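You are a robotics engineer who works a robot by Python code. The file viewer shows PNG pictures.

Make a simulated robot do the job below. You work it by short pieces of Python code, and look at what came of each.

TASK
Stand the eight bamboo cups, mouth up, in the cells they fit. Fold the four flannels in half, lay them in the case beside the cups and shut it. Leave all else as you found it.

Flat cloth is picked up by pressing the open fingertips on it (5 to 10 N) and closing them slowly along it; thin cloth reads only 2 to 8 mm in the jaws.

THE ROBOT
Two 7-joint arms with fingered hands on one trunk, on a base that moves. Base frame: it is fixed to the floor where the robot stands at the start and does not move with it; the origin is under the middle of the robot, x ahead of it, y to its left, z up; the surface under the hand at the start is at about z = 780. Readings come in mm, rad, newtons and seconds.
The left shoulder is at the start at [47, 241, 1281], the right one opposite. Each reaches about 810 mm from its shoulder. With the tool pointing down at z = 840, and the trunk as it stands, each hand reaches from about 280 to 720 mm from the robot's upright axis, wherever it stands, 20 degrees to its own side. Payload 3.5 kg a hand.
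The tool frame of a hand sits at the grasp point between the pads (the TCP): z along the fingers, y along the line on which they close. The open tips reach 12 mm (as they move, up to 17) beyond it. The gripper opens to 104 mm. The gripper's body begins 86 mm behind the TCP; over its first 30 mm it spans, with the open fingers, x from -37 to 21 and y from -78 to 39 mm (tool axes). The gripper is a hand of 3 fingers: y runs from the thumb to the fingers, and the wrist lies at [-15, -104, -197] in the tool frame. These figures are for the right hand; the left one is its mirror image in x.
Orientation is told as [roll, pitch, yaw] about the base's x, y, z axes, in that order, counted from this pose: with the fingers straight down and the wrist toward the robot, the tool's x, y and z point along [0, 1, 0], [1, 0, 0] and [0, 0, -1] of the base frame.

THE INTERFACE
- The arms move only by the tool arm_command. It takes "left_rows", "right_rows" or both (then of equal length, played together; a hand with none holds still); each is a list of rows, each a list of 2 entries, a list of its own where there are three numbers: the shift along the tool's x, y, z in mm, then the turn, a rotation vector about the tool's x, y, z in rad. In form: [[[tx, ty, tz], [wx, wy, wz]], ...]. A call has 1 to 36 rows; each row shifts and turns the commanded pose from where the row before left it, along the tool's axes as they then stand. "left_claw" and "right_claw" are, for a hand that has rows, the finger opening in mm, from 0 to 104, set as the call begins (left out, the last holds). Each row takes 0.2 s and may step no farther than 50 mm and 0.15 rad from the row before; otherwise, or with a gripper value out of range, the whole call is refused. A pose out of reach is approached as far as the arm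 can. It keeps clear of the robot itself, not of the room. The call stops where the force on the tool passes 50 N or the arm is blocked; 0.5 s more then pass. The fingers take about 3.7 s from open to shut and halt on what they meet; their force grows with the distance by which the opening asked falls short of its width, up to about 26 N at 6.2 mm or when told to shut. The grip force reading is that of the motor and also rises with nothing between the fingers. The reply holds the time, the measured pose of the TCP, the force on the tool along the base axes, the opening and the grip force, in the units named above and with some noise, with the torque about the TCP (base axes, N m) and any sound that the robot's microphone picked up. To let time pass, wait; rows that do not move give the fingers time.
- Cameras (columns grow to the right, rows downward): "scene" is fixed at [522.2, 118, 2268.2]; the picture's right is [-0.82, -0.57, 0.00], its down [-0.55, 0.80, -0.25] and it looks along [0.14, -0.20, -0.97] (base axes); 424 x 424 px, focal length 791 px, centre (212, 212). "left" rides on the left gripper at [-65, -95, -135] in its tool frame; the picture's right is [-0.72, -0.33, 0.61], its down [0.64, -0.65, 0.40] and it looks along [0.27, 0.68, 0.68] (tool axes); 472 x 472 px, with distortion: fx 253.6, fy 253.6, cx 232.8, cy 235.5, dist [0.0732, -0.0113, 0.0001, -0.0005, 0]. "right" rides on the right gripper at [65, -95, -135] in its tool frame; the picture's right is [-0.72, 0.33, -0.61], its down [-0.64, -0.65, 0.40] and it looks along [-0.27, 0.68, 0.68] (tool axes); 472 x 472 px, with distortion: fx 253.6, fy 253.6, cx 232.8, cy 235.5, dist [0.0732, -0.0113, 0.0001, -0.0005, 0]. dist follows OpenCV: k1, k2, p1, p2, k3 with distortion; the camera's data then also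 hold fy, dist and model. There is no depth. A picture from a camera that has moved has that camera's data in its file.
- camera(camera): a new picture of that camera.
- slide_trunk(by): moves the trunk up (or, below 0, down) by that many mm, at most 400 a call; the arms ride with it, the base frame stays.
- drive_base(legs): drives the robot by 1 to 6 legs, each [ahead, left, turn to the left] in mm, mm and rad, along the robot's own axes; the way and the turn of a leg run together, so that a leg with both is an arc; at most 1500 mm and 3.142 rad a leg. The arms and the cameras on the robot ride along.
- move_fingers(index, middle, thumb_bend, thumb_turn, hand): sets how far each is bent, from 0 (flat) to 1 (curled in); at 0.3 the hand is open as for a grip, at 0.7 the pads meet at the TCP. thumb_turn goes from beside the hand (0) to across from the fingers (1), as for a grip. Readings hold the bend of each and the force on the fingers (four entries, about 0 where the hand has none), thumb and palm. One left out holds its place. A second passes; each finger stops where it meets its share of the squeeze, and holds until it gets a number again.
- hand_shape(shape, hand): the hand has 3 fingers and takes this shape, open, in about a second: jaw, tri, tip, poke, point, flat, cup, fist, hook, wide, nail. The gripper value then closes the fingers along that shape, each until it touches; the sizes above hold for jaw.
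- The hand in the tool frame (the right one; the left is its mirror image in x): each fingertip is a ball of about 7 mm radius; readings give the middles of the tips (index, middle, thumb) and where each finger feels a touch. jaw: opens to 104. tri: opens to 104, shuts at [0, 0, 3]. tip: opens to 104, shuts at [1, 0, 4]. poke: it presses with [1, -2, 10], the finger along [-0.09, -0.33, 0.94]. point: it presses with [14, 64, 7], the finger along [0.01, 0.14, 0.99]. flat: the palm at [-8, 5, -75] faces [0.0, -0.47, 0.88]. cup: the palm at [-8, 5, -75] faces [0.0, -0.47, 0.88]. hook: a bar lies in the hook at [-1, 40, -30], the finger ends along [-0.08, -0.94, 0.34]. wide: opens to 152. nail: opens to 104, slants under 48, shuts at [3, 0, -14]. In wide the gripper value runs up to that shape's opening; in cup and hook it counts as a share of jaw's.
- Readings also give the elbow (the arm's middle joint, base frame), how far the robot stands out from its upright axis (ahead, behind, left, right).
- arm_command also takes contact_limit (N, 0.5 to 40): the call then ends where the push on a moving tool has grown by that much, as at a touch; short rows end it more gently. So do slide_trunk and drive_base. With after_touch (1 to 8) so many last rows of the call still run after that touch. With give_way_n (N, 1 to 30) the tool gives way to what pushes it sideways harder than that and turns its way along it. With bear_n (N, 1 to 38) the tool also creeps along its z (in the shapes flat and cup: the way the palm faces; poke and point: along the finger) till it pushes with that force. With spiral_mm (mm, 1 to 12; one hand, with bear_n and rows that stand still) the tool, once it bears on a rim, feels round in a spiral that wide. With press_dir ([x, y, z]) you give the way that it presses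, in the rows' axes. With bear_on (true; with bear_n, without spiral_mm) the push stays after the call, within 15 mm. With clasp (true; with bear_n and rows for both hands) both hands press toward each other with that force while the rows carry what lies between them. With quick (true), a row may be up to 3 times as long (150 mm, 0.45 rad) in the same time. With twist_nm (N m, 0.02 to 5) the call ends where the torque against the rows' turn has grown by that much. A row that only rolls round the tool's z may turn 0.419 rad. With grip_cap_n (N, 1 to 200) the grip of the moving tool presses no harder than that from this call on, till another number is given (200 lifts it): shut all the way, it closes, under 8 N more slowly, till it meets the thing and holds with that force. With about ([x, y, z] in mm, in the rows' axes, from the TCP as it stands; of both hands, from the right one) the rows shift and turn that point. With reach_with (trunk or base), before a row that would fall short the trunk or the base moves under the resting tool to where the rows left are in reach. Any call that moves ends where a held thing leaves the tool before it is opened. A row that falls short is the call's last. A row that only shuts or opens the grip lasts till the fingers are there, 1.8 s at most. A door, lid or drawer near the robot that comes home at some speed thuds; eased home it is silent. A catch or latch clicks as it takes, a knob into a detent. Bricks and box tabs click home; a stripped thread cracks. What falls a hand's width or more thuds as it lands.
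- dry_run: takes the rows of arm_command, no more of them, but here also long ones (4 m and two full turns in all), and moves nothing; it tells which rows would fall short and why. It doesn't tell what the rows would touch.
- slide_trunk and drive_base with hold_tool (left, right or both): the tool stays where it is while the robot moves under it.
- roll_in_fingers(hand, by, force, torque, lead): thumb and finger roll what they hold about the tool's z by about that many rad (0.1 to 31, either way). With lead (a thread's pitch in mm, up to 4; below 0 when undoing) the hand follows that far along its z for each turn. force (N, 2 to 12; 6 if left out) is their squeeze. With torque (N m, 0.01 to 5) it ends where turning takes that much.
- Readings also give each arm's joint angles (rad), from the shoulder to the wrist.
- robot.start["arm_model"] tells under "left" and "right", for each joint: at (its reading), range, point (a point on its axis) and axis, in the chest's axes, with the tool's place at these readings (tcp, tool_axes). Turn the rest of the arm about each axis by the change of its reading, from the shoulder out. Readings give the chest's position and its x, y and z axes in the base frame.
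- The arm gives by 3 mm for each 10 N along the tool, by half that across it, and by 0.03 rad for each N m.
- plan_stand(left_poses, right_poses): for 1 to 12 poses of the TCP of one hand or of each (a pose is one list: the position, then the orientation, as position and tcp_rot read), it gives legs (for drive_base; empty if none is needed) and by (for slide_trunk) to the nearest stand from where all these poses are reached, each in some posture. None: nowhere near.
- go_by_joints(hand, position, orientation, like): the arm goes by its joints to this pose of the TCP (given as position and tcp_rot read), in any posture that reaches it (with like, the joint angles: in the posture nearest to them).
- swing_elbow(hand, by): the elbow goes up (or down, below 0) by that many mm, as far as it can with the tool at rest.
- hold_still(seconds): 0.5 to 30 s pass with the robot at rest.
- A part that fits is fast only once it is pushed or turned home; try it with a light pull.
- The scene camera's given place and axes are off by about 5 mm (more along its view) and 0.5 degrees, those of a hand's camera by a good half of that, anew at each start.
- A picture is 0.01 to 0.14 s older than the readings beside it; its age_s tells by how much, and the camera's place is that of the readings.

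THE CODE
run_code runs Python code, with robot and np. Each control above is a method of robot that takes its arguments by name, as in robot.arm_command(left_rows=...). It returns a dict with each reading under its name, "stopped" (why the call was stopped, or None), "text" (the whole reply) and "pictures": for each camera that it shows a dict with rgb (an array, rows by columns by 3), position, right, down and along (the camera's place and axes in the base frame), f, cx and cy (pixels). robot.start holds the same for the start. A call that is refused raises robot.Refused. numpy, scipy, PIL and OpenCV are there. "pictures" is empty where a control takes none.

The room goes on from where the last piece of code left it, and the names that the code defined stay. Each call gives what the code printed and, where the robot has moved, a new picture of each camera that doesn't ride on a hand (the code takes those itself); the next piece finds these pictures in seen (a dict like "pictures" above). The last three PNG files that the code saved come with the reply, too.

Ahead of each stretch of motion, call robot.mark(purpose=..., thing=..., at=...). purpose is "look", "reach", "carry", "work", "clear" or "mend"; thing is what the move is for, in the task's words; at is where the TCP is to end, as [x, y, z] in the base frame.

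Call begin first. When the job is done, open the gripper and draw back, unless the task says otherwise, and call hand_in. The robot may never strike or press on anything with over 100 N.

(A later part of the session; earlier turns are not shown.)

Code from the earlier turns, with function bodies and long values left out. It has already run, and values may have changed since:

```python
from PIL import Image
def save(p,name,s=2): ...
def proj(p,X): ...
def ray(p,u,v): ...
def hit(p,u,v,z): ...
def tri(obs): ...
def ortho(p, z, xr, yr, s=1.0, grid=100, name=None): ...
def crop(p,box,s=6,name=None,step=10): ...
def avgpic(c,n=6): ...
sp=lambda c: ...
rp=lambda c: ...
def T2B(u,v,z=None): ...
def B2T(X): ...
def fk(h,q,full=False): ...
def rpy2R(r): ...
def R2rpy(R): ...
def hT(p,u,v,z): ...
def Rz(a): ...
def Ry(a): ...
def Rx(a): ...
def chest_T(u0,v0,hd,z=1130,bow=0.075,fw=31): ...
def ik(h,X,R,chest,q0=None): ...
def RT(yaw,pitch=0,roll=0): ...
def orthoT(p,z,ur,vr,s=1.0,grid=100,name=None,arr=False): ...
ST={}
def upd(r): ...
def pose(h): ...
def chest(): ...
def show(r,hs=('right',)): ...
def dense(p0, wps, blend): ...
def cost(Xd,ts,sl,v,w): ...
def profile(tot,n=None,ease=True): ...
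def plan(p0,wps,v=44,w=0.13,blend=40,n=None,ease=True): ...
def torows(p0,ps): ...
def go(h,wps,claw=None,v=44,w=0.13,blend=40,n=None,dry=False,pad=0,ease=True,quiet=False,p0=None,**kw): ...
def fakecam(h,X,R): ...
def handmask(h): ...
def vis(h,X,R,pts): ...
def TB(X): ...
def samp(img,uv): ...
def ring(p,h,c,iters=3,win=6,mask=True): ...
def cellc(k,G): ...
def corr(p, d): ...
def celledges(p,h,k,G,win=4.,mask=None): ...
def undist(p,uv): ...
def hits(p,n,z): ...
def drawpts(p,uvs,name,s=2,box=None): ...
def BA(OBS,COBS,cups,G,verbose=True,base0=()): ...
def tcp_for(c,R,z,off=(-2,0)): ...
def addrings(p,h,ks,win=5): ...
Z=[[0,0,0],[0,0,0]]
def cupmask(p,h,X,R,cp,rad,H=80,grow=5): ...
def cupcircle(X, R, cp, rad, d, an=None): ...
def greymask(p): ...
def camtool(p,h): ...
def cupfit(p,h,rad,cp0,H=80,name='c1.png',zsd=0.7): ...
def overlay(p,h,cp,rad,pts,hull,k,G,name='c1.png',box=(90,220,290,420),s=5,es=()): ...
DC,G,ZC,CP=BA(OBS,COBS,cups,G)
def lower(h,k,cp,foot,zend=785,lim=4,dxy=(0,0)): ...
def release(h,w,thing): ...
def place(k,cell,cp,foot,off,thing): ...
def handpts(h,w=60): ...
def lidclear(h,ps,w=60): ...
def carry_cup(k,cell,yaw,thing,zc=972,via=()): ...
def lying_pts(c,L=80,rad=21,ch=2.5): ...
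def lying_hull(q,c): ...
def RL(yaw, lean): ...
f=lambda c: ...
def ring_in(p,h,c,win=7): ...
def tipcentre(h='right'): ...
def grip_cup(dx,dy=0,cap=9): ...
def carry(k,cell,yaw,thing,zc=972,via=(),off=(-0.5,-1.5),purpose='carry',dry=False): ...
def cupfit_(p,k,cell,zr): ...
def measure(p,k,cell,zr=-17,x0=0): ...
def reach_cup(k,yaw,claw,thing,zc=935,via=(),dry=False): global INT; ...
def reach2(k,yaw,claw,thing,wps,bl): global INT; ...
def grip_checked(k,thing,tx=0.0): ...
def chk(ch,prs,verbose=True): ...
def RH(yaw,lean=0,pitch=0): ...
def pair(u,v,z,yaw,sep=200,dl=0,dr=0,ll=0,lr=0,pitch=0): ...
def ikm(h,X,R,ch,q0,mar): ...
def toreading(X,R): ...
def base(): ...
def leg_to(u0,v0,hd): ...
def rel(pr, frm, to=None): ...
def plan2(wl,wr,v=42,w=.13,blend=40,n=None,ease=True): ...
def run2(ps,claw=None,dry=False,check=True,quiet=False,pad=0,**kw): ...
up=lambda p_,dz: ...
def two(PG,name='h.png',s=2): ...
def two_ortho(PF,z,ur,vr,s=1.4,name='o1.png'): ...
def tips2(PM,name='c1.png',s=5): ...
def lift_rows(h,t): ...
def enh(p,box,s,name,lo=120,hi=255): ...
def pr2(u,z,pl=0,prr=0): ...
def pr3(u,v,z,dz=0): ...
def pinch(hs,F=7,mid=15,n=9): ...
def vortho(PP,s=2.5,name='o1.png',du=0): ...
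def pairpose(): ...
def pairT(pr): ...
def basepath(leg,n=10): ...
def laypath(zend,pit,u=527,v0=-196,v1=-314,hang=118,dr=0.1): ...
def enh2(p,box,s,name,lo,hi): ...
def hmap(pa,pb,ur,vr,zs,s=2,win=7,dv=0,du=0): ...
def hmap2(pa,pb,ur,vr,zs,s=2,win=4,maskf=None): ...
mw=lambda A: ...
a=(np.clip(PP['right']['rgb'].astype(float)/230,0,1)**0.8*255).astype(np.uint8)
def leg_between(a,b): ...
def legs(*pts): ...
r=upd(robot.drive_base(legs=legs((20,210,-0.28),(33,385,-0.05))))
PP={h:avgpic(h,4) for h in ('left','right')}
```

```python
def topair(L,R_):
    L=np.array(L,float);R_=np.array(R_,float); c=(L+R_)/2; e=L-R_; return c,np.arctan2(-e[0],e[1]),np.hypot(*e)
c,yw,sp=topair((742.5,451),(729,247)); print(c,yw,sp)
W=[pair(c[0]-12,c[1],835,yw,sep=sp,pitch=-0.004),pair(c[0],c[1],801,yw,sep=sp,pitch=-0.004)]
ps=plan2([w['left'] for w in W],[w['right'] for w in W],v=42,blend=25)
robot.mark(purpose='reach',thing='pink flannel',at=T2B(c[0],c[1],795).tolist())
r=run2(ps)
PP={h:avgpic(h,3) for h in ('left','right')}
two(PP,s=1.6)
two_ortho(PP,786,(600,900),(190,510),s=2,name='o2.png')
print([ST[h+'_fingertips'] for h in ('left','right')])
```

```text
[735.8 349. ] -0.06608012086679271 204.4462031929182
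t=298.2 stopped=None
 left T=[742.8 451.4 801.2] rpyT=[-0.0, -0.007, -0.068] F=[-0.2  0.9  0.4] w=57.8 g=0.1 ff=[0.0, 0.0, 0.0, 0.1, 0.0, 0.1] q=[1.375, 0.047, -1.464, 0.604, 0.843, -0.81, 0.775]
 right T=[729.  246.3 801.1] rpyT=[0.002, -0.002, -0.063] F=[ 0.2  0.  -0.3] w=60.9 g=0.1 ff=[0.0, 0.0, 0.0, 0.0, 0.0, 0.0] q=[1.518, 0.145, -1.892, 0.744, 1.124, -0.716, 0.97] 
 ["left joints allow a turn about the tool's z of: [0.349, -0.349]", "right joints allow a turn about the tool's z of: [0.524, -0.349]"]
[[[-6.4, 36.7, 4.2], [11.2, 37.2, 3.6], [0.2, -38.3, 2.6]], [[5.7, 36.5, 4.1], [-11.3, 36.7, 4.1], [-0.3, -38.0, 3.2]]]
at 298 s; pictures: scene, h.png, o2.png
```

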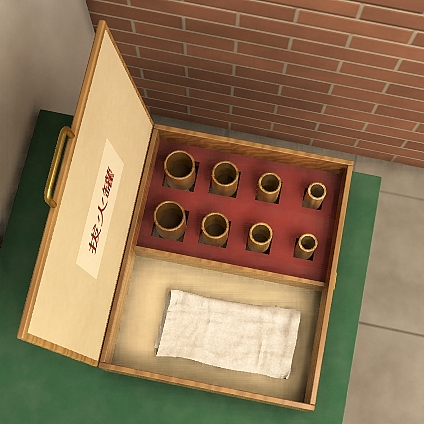

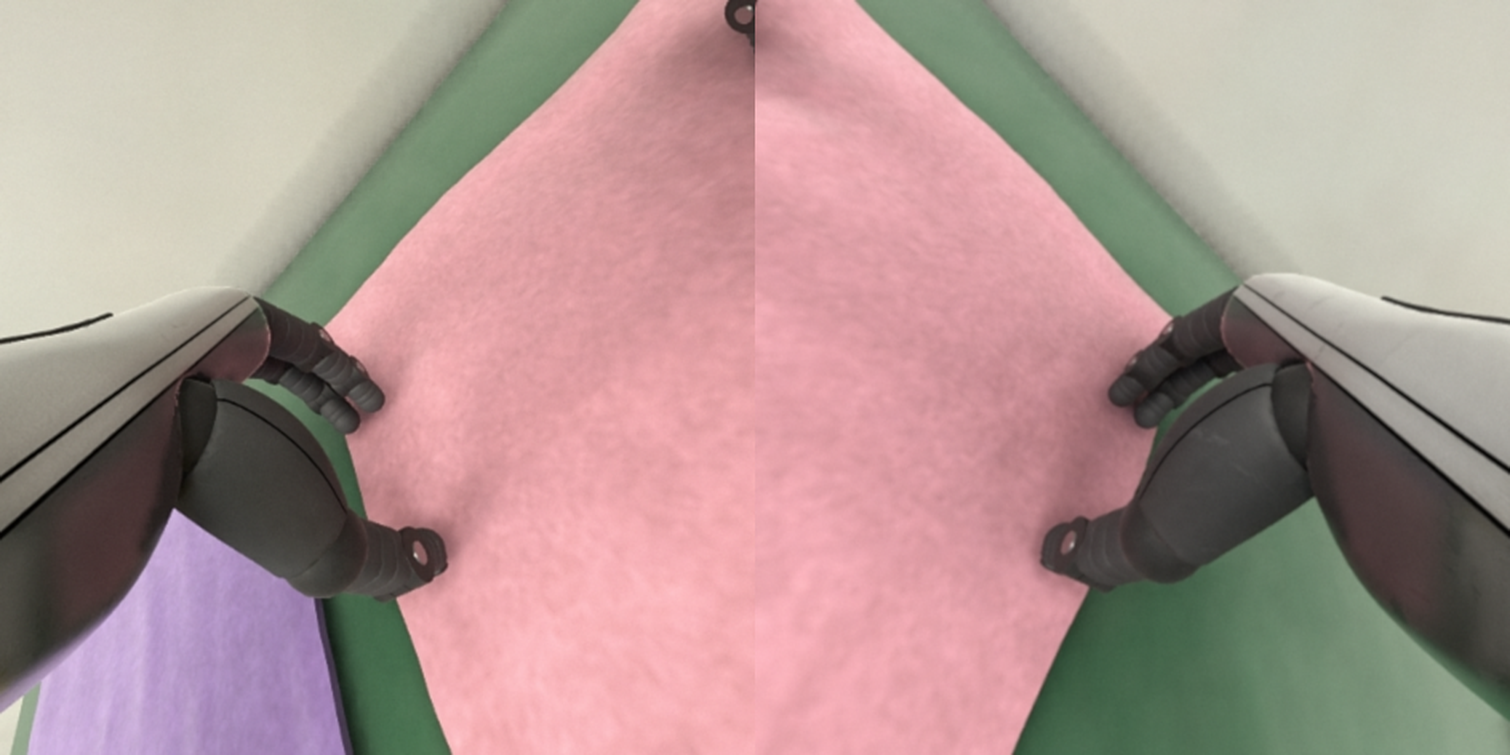

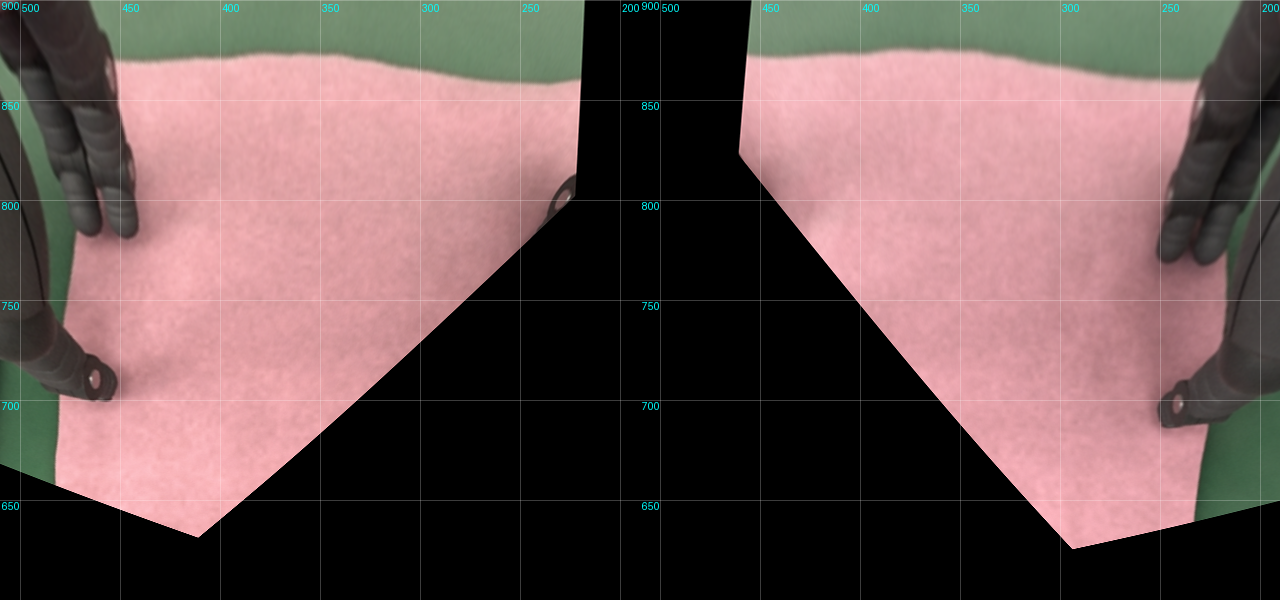

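```python
robot.mark(purpose='work',thing='pink flannel',at=T2B(c[0],c[1],793).tolist())
pinch(['left','right'])
PP={h:avgpic(h,3) for h in ('left','right')}
two(PP,s=1.6)
two_ortho(PP,786,(600,900),(190,510),s=2,name='o2.png')
```

```text
pressed [(794.3, [-0.8, 1.0, 7.2]), (793.2, [-1.0, -0.3, 6.3])]
mid [[[-6.3, 7.1, 4.2], [10.3, 6.8, 4.1], [-0.9, -13.1, 1.7]], [[5.5, 6.4, 4.6], [-10.3, 7.5, 2.7], [1.6, -12.3, 3.4]]]
t=304.8 stopped=None
 left T=[743.7 450.7 795.3] rpyT=[-0.002, -0.012, -0.068] F=[2.  0.3 5.5] w=0.0 g=25.1 ff=[0.0, 0.1, 0.1, 0.0, 0.0, 0.0] q=[1.365, 0.023, -1.454, 0.553, 0.843, -0.782, 0.754]
 right T=[730.2 246.9 793.7] rpyT=[0.005, -0.007, -0.065] F=[1.2 2.2 4.6] w=0.0 g=25.8 ff=[0.0, 0.1, 0.0, 0.0, 0.1, 0.0] q=[1.496, 0.127, -1.883, 0.702, 1.119, -0.695, 0.958] 
 ['left_mean force: [2.38, 0.31, 5.44]', 'right_mean force: [-0.06, 1.24, 5.63]', "left joints allow a turn about the tool's z of: [0.349, -0.175]", "right joints allow a turn about the tool's z of: [0.349, -0.349]"]
[[[-7.3, 5.3, 4.2], [9.7, 3.1, 2.9], [-2.7, -11.3, 1.7]], [[6.2, 4.4, 4.3], [-11.7, 4.0, 2.1], [2.2, -12.3, 3.0]]]
at 305 s; pictures: scene, h.png, o2.png
```

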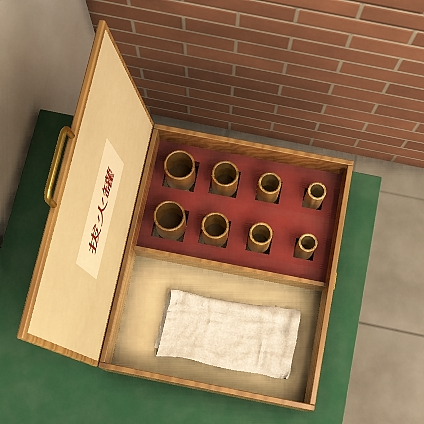

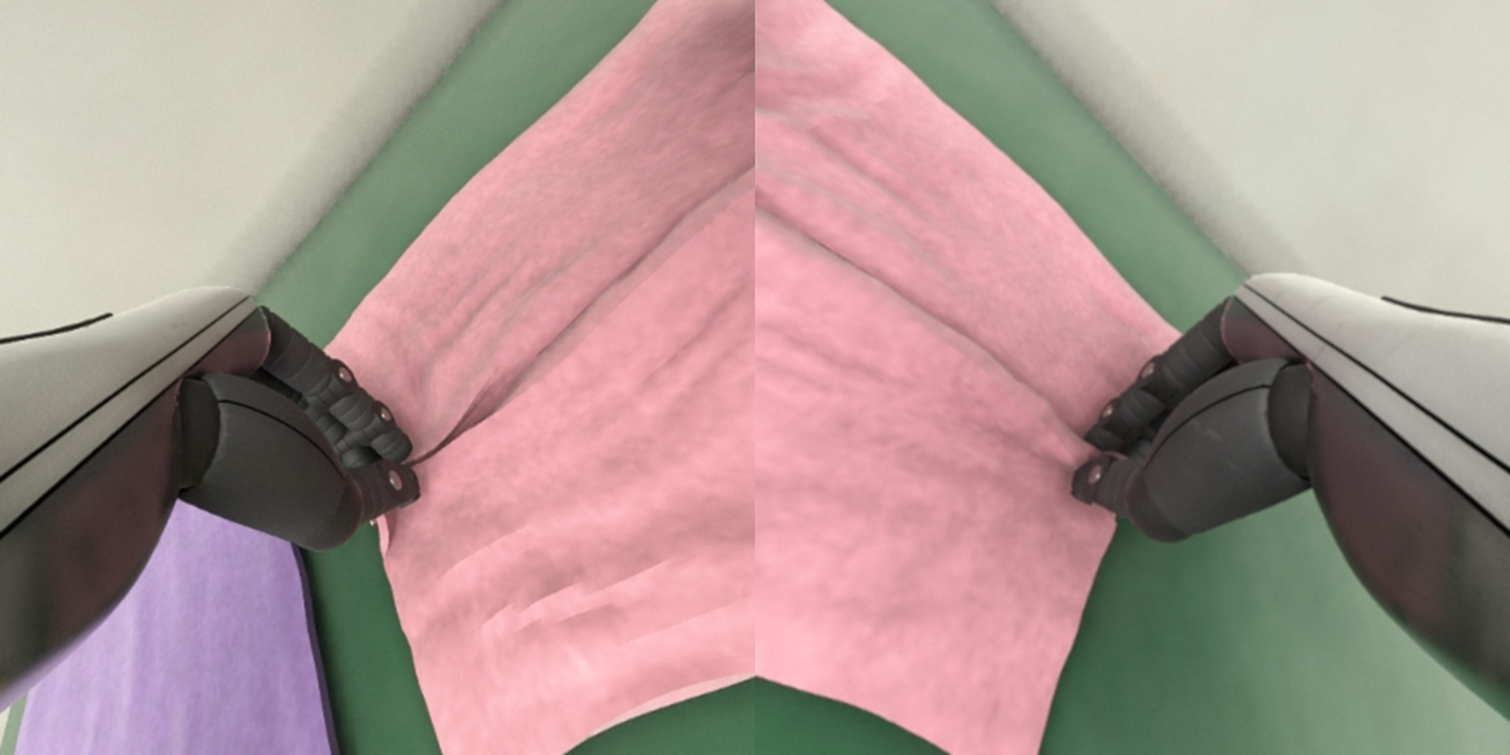

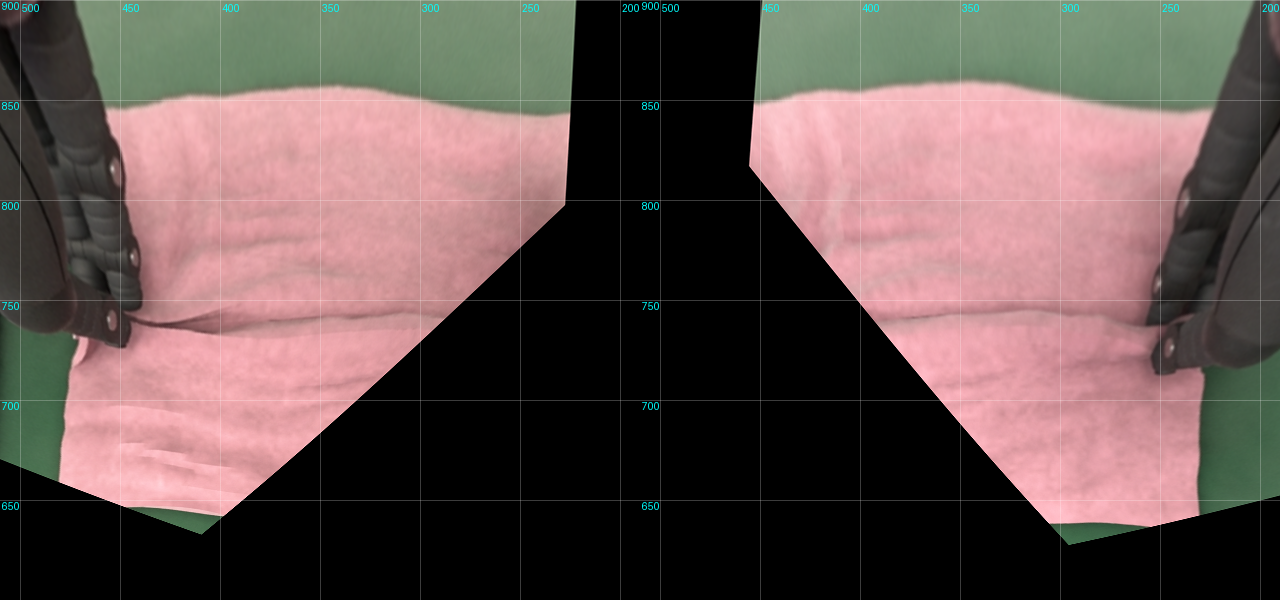

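```python
PK0=PP
robot.mark(purpose='work',thing='pink flannel',at=T2B(c[0],c[1],822).tolist())
W=[pair(c[0]+1,c[1],820,yw,sep=sp-4,pitch=-0.004)]
ps=plan2([w['left'] for w in W],[w['right'] for w in W],v=7)
r=run2(ps)
PP={h:avgpic(h,3) for h in ('left','right')}
two(PP,s=1.6)
a=crop(PP['left'],(190,230,340,370),s=5); b=crop(PP['right'],(130,230,280,370),s=5); Image.fromarray(np.hstack([np.array(a),np.array(b)])).save('c1.png')
print([ST[h+'_fingertips'] for h in ('left','right')])
```

```text
t=306.5 stopped=None
 left T=[742.6 449.5 816.1] rpyT=[0.003, 0.0, -0.068] F=[ 0.1  0.  -1.1] w=0.0 g=26.2 ff=[0.0, 0.0, 0.0, 0.1, 0.0, 0.0] q=[1.395, 0.063, -1.443, 0.649, 0.838, -0.86, 0.778]
 right T=[729.3 248.  816.8] rpyT=[0.002, -0.005, -0.065] F=[ 0.   0.4 -0.6] w=0.0 g=25.9 ff=[0.0, 0.0, 0.0, 0.0, 0.0, 0.1] q=[1.546, 0.168, -1.871, 0.801, 1.103, -0.754, 0.99] 
 ["left joints allow a turn about the tool's z of: [0.349, -0.349]", "right joints allow a turn about the tool's z of: [0.524, -0.349]"]
[[[-6.1, -0.8, 2.9], [7.1, 2.7, 4.4], [-3.2, -10.4, 0.7]], [[6.3, 3.2, 4.1], [-9.5, 2.5, 2.9], [2.2, -12.3, 3.0]]]
at 307 s; pictures: scene, h.png, c1.png
```

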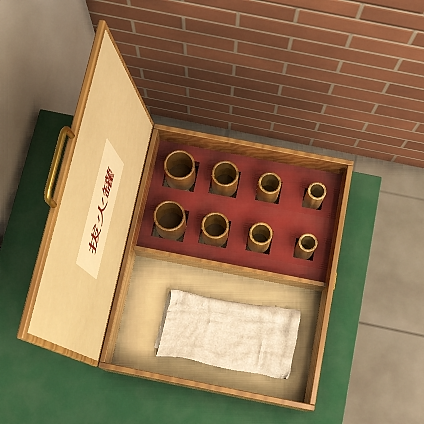

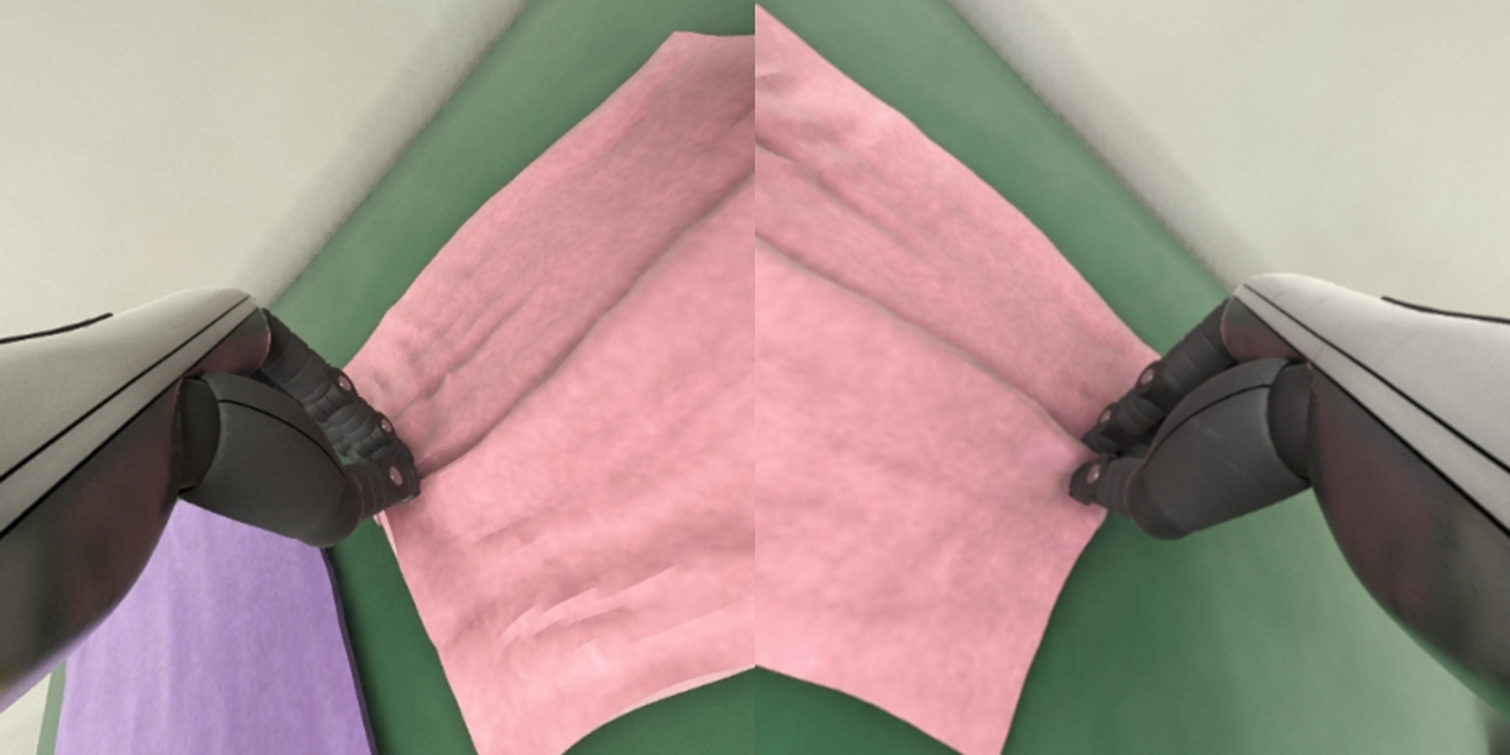

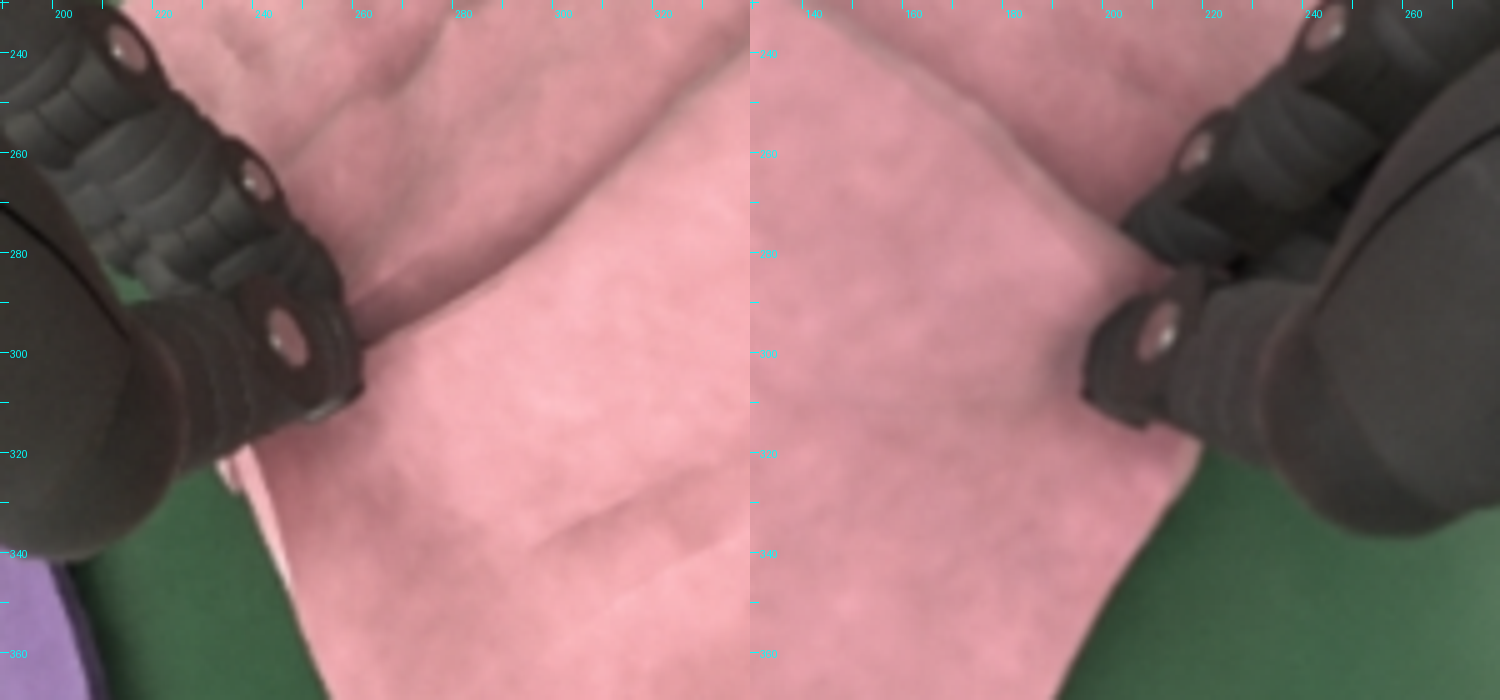

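```python
mp=lambda A:(A[...,0]>110)&(A[...,0]>1.15*A[...,1])
PP={h:avgpic(h,6) for h in ('left','right')}
zs=np.arange(780,822,.5)
H,Q=hmap2(corr(PP['left'],DC['left']),corr(PP['right'],DC['right']),(640,860),(240,460),zs,s=2,win=3,maskf=mp)
print('v:  ',' '.join(f"{460-j//2:5d}" for j in range(20,440,30)))
for i in range(20,440,20): print(860-i//2,' ',' '.join(f"{H[i,j]:5.1f}" if Q[i,j]>.6 else '   . ' for j in range(20,440,30)))
a=[orthoT(corr(Pk['left'],DC['left']),z,(640,860),(340,500),3,grid=50) for Pk,z in ((PK0,788),(PP,788),(PP,806))]
Image.fromarray(np.hstack([np.array(x) for x in a])).save('o2.png')
```

```text
v:     450   435   420   405   390   375   360   345   330   315   300   285   270   255
850      .     .     .     .     .     .  789.0 788.5 789.0    .     .     .  780.0    . 
840      .  787.0    .     .  791.0    .  789.0 789.5 788.5    .     .     .     .     . 
830      .     .  791.5 790.5    .     .  790.0 788.5 790.0 787.5 789.0 790.0    .     . 
820   788.0 790.0 791.0 792.5 791.0 792.5 789.0 788.0 787.0 785.0    .  790.0 789.0    . 
810   792.0 791.5 794.0 793.0 790.5 792.0    .  786.5    .  786.0 785.5    .  788.5 792.0
800      .  792.5 793.5    .     .  790.0 787.5 789.0    .  787.0 786.5 788.0 790.0 793.5
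790      .     .  797.5    .     .  787.5    .     .  790.0 788.0 785.5 807.5    .  794.5
780      .     .  792.0    .  794.5    .     .  790.5 789.5 788.5 787.5 790.5 793.0 795.5
770      .     .     .  800.0 791.0 809.0 790.5 788.5 789.0 788.0 788.0 790.5 790.0    . 
760      .     .     .  802.5    .  810.5 808.0 789.0 789.0 789.0 789.5 790.0 780.5    . 
750      .     .     .     .  796.5 821.5 821.5    .     .     .  790.5    .     .     . 
740      .     .     .     .  797.0    .  808.0 810.0 811.0 806.0 805.0    .     .     . 
730      .     .     .     .     .  816.5 815.5 821.0 819.5 819.5 819.5    .     .     . 
720      .     .     .     .     .  812.0 815.0    .  816.5 819.5    .     .     .     . 
710      .     .     .     .     .     .  811.0 813.5 812.0    .     .     .     .     . 
700      .     .     .     .     .     .  800.0 802.0    .     .     .     .     .     . 
690      .     .     .     .     .     .     .  794.5    .     .     .     .     .     . 
680      .     .     .     .     .     .     .     .     .     .     .     .     .     . 
670      .     .     .     .     .     .     .     .     .     .     .     .     .     . 
660      .     .     .     .     .     .     .     .     .     .     .     .     .     . 
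650      .     .     .     .     .     .     .     .     .     .     .     .     .     .
at 307 s; pictures: o2.png
```

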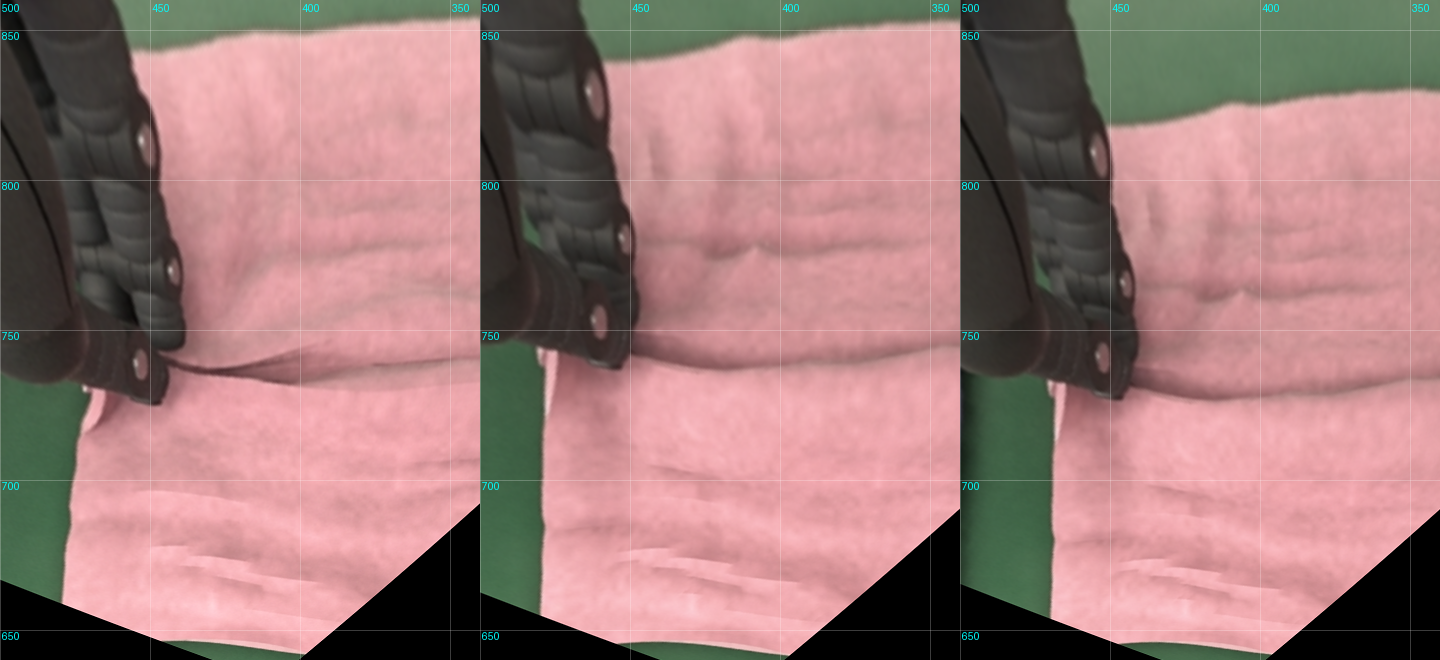

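```python
a=[orthoT(corr(Pk['right'],DC['right']),z,(620,870),(200,360),3,grid=50) for Pk,z in ((PK0,787),(PP,787),(PP,810))]
Image.fromarray(np.hstack([np.array(x) for x in a])).save('o2.png')
a=crop(PK0['left'],(190,230,340,370),s=5); b=crop(PK0['right'],(130,230,280,370),s=5); Image.fromarray(np.hstack([np.array(a),np.array(b)])).save('c1.png')
H,Q=hmap2(corr(PK0['left'],DC['left']),corr(PK0['right'],DC['right']),(640,860),(240,460),np.arange(780,826,.5),s=2,win=3,maskf=mp)
print('v:  ',' '.join(f"{460-j//2:5d}" for j in range(20,440,30)))
for i in range(20,400,12): print(860-i//2,' ',' '.join(f"{H[i,j]:5.1f}" if Q[i,j]>.55 else '   . ' for j in range(20,440,30)))
```

```text
v:     450   435   420   405   390   375   360   345   330   315   300   285   270   255
850      .     .     .     .     .     .     .     .     .     .     .     .     .     . 
844      .  788.0    .     .     .     .     .     .  789.5    .     .     .     .     . 
838      .     .     .     .     .     .     .  789.5 789.5    .     .     .     .     . 
832      .     .  792.5 791.5    .     .     .  789.5 789.5 788.0 789.5    .     .     . 
826      .  792.5 792.5    .  791.5 792.0    .  789.5 788.0 788.5 789.5 791.0 790.5    . 
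820      .  791.5 791.0 793.0    .  792.5    .  789.0    .     .     .     .  791.5    . 
814      .  790.0    .  793.5    .     .     .  803.0    .  786.5    .     .     .     . 
808      .     .     .  794.0    .  791.5    .     .     .  786.5    .     .     .  791.0
802      .     .  809.0    .     .     .     .     .     .  788.0 787.0    .     .  791.5
796      .  797.5    .     .     .     .     .     .     .     .     .  789.0 790.5 791.5
790      .     .  795.5    .     .     .     .     .  805.0 788.5    .  790.0 791.0 792.5
784      .     .  791.0    .  790.0    .     .     .     .     .  788.0 790.5    .  791.5
778      .     .  790.5 795.0    .     .     .  791.0    .  789.0 788.0 791.0    .  791.5
772      .     .     .  824.5 802.0 803.0 792.5 790.0 790.0 789.5 789.0 788.5    .     . 
766      .     .     .     .  793.0 804.0 801.5 790.0 790.5 789.0    .  789.0 810.0    . 
760      .     .     .  825.5 794.0 807.0 804.0    .     .     .  788.0 789.0 788.5    . 
754      .     .     .     .  813.5 816.0 812.0    .  792.0 789.5 788.5 789.0    .     . 
748      .     .     .     .  809.5 824.5 814.0 794.0    .     .  780.0 780.0    .     . 
742      .     .     .     .  790.0 796.0    .     .     .     .  785.5    .     .     . 
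736      .     .     .     .     .  802.5 803.0    .  808.0    .  791.0    .     .     . 
730      .     .     .     .     .  806.5 808.5    .  810.5    .     .     .     .     . 
724      .     .     .     .     .  807.5 809.0    .  813.5    .     .     .     .     . 
718      .     .     .     .     .     .  815.0 825.0 816.0 806.0    .     .     .     . 
712      .     .     .     .     .     .  796.5 825.5 797.5    .     .     .     .     . 
706      .     .     .     .     .     .  794.0 795.5 797.5    .     .     .     .     . 
700      .     .     .     .     .     .     .  793.5    .     .     .     .     .     . 
694      .     .     .     .     .     .     .  798.5    .     .     .     .     .     . 
688      .     .     .     .     .     .     .     .     .     .     .     .     .     . 
682      .     .     .     .     .     .     .     .     .     .     .     .     .     . 
676      .     .     .     .     .     .     .     .     .     .     .     .     .     . 
670      .     .     .     .     .     .     .     .     .     .     .     .     .     . 
664      .     .     .     .     .     .     .     .     .     .     .     .     .     .
at 307 s; pictures: o2.png, c1.png
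```

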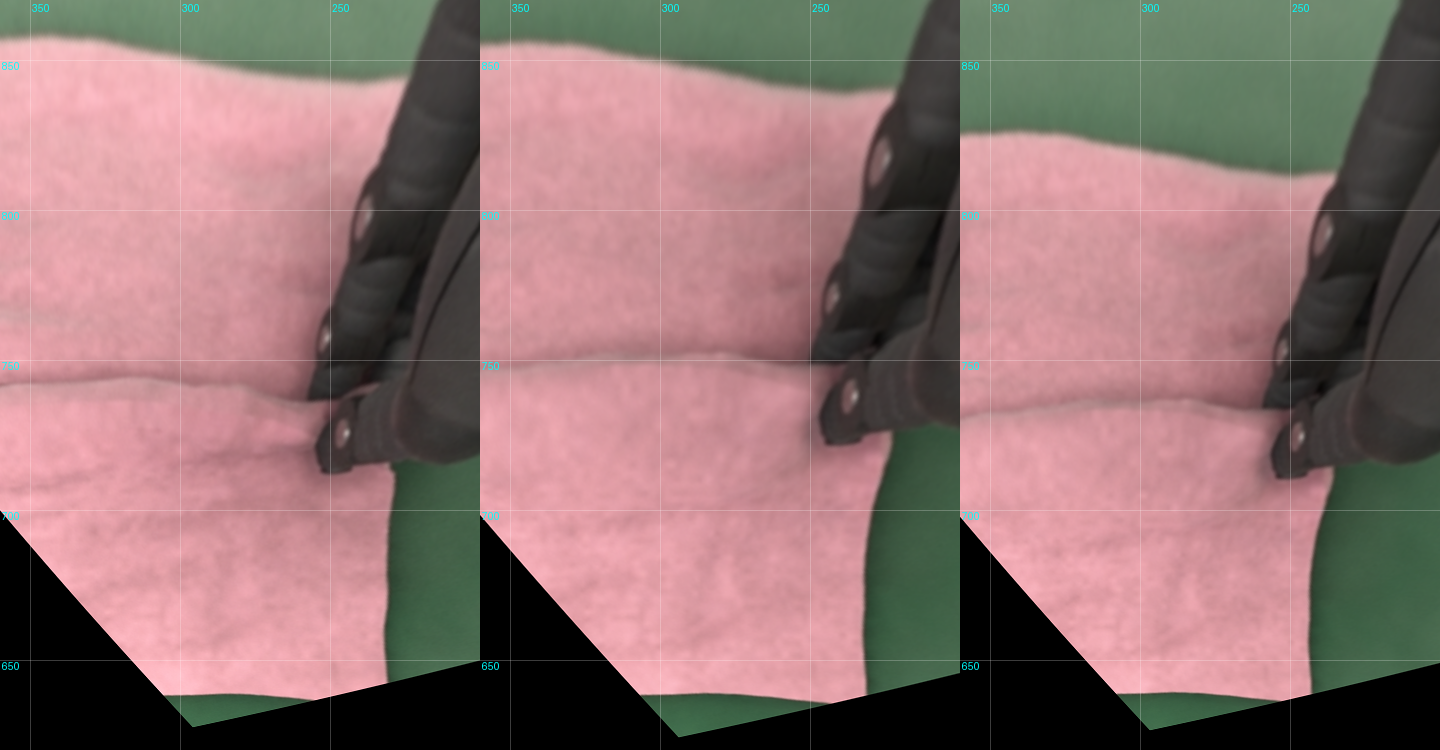

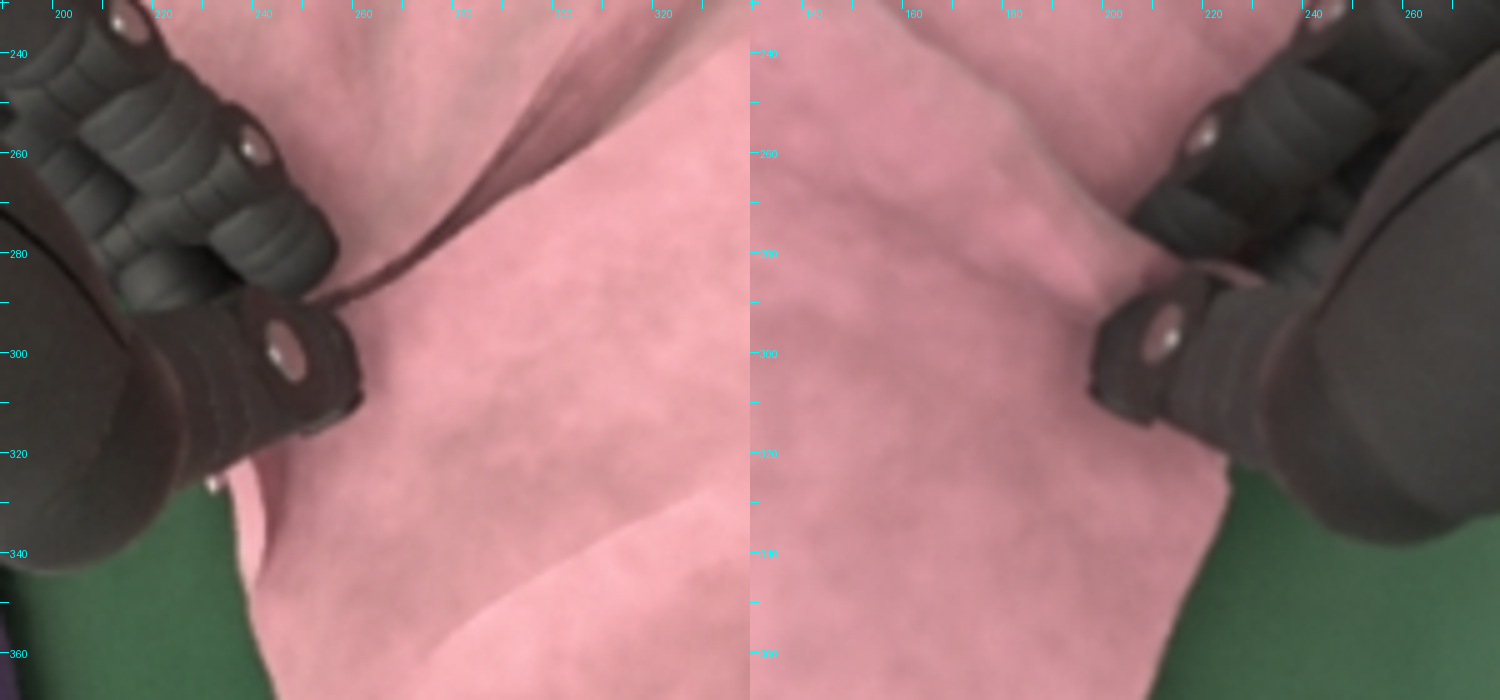

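```python
robot.mark(purpose='mend',thing='pink flannel',at=T2B(737,447,796).tolist())
r=upd(robot.arm_command(left_rows=[Z]*5,left_claw=36)); show(r,('left',))
PK1=PP
PP={h:avgpic(h,6) for h in ('left','right')}
two(PP,s=1.6)
a=[orthoT(corr(Pk['left'],DC['left']),z,(640,860),(340,500),3,grid=50) for Pk,z in ((PK1,806),(PP,788),(PP,806))]
Image.fromarray(np.hstack([np.array(x) for x in a])).save('o2.png')
```

```text
t=308.5 stopped=None
 left T=[742.5 449.4 815.8] rpyT=[0.003, 0.0, -0.068] F=[ 0.1 -0.3 -1. ] w=36.5 g=0.0 ff=[0.0, 0.0, 0.0, 0.0, 0.0, 0.0] q=[1.395, 0.061, -1.443, 0.649, 0.838, -0.86, 0.777] 
 ['left_mean force: [0.17, -0.07, -0.93]', 'right_mean force: [-0.18, 0.37, -0.59]', "left joints allow a turn about the tool's z of: [0.349, -0.349]"]
at 309 s; pictures: scene, h.png, o2.png
```

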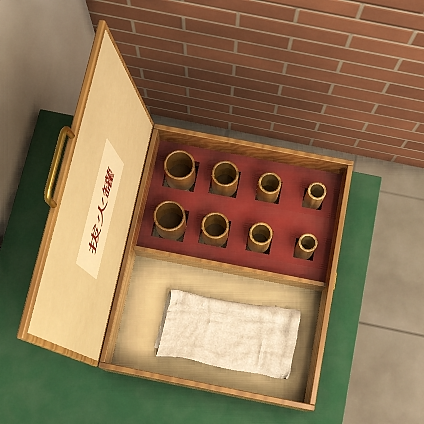

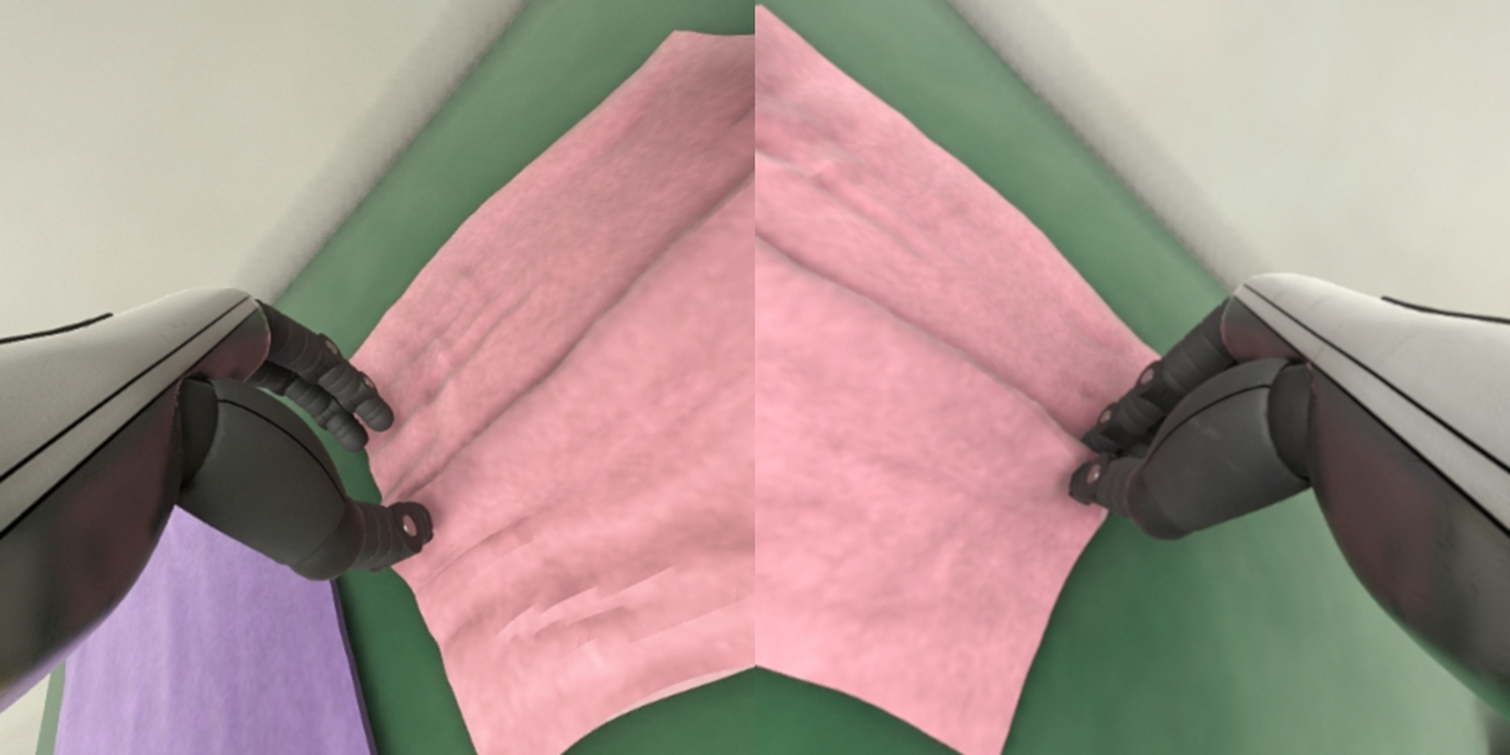

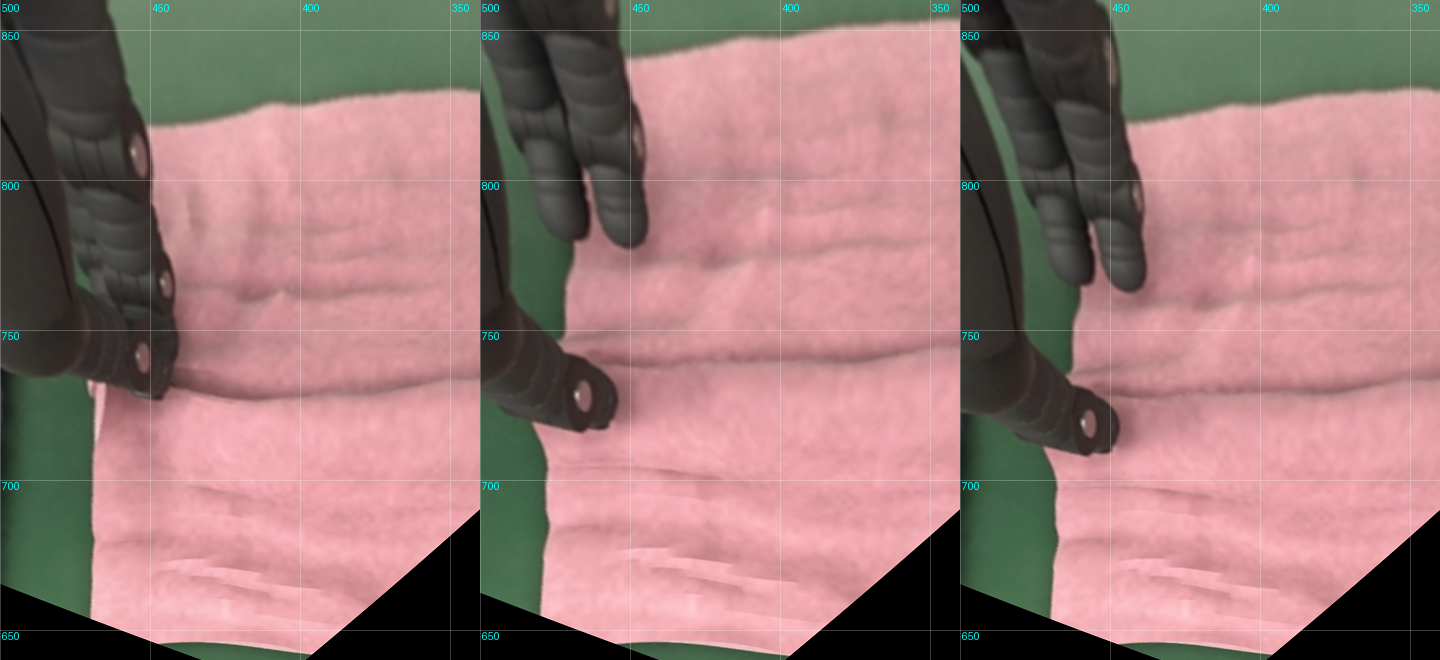

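```python
r=go('left',[(T2B(738,447,799),RH(yw,0,-0.012))],claw=46,v=8,pad=1)
pinch(['left'],F=6,n=7)
PP={h:avgpic(h,4) for h in ('left','right')}; PK2=PP
two(PP,s=1.6)
a=crop(PP['left'],(190,210,340,370),s=5); a.save('c1.png')
two_ortho(PP,787,(600,900),(190,510),s=2,name='o2.png')
```

```text
t=309.7 stopped=None
 left T=[737.9 446.3 798.6] rpyT=[0.0, -0.005, -0.063] F=[-0.5  0.4  0.3] w=44.4 g=0.1 ff=[0.0, 0.0, 0.0, 0.1, 0.0, 0.1] q=[1.363, 0.052, -1.452, 0.639, 0.805, -0.829, 0.812] 
 ["left joints allow a turn about the tool's z of: [0.349, -0.349]"]
pressed [(794.7, [-1.1, 1.7, 5.2])]
mid [[[-5.8, 11.8, 3.7], [10.8, 12.2, 4.0], [-1.8, -12.3, 1.3]]]
t=315.0 stopped=None
 left T=[738.5 447.1 794.5] rpyT=[-0.0, -0.009, -0.063] F=[1.  1.5 4.1] w=6.2 g=26.0 ff=[0.0, 0.0, 0.0, 0.0, 0.0, 0.1] q=[1.356, 0.042, -1.447, 0.614, 0.798, -0.813, 0.806] 
 ['left_mean force: [1.12, 1.46, 3.86]', 'right_mean force: [0.05, -0.08, -0.22]', "left joints allow a turn about the tool's z of: [0.349, -0.349]"]
[[[-10.4, 7.7, 2.5], [10.9, 9.0, 2.2], [-1.2, -7.8, 1.5]]]
at 315 s; pictures: scene, h.png, c1.png, o2.png
```

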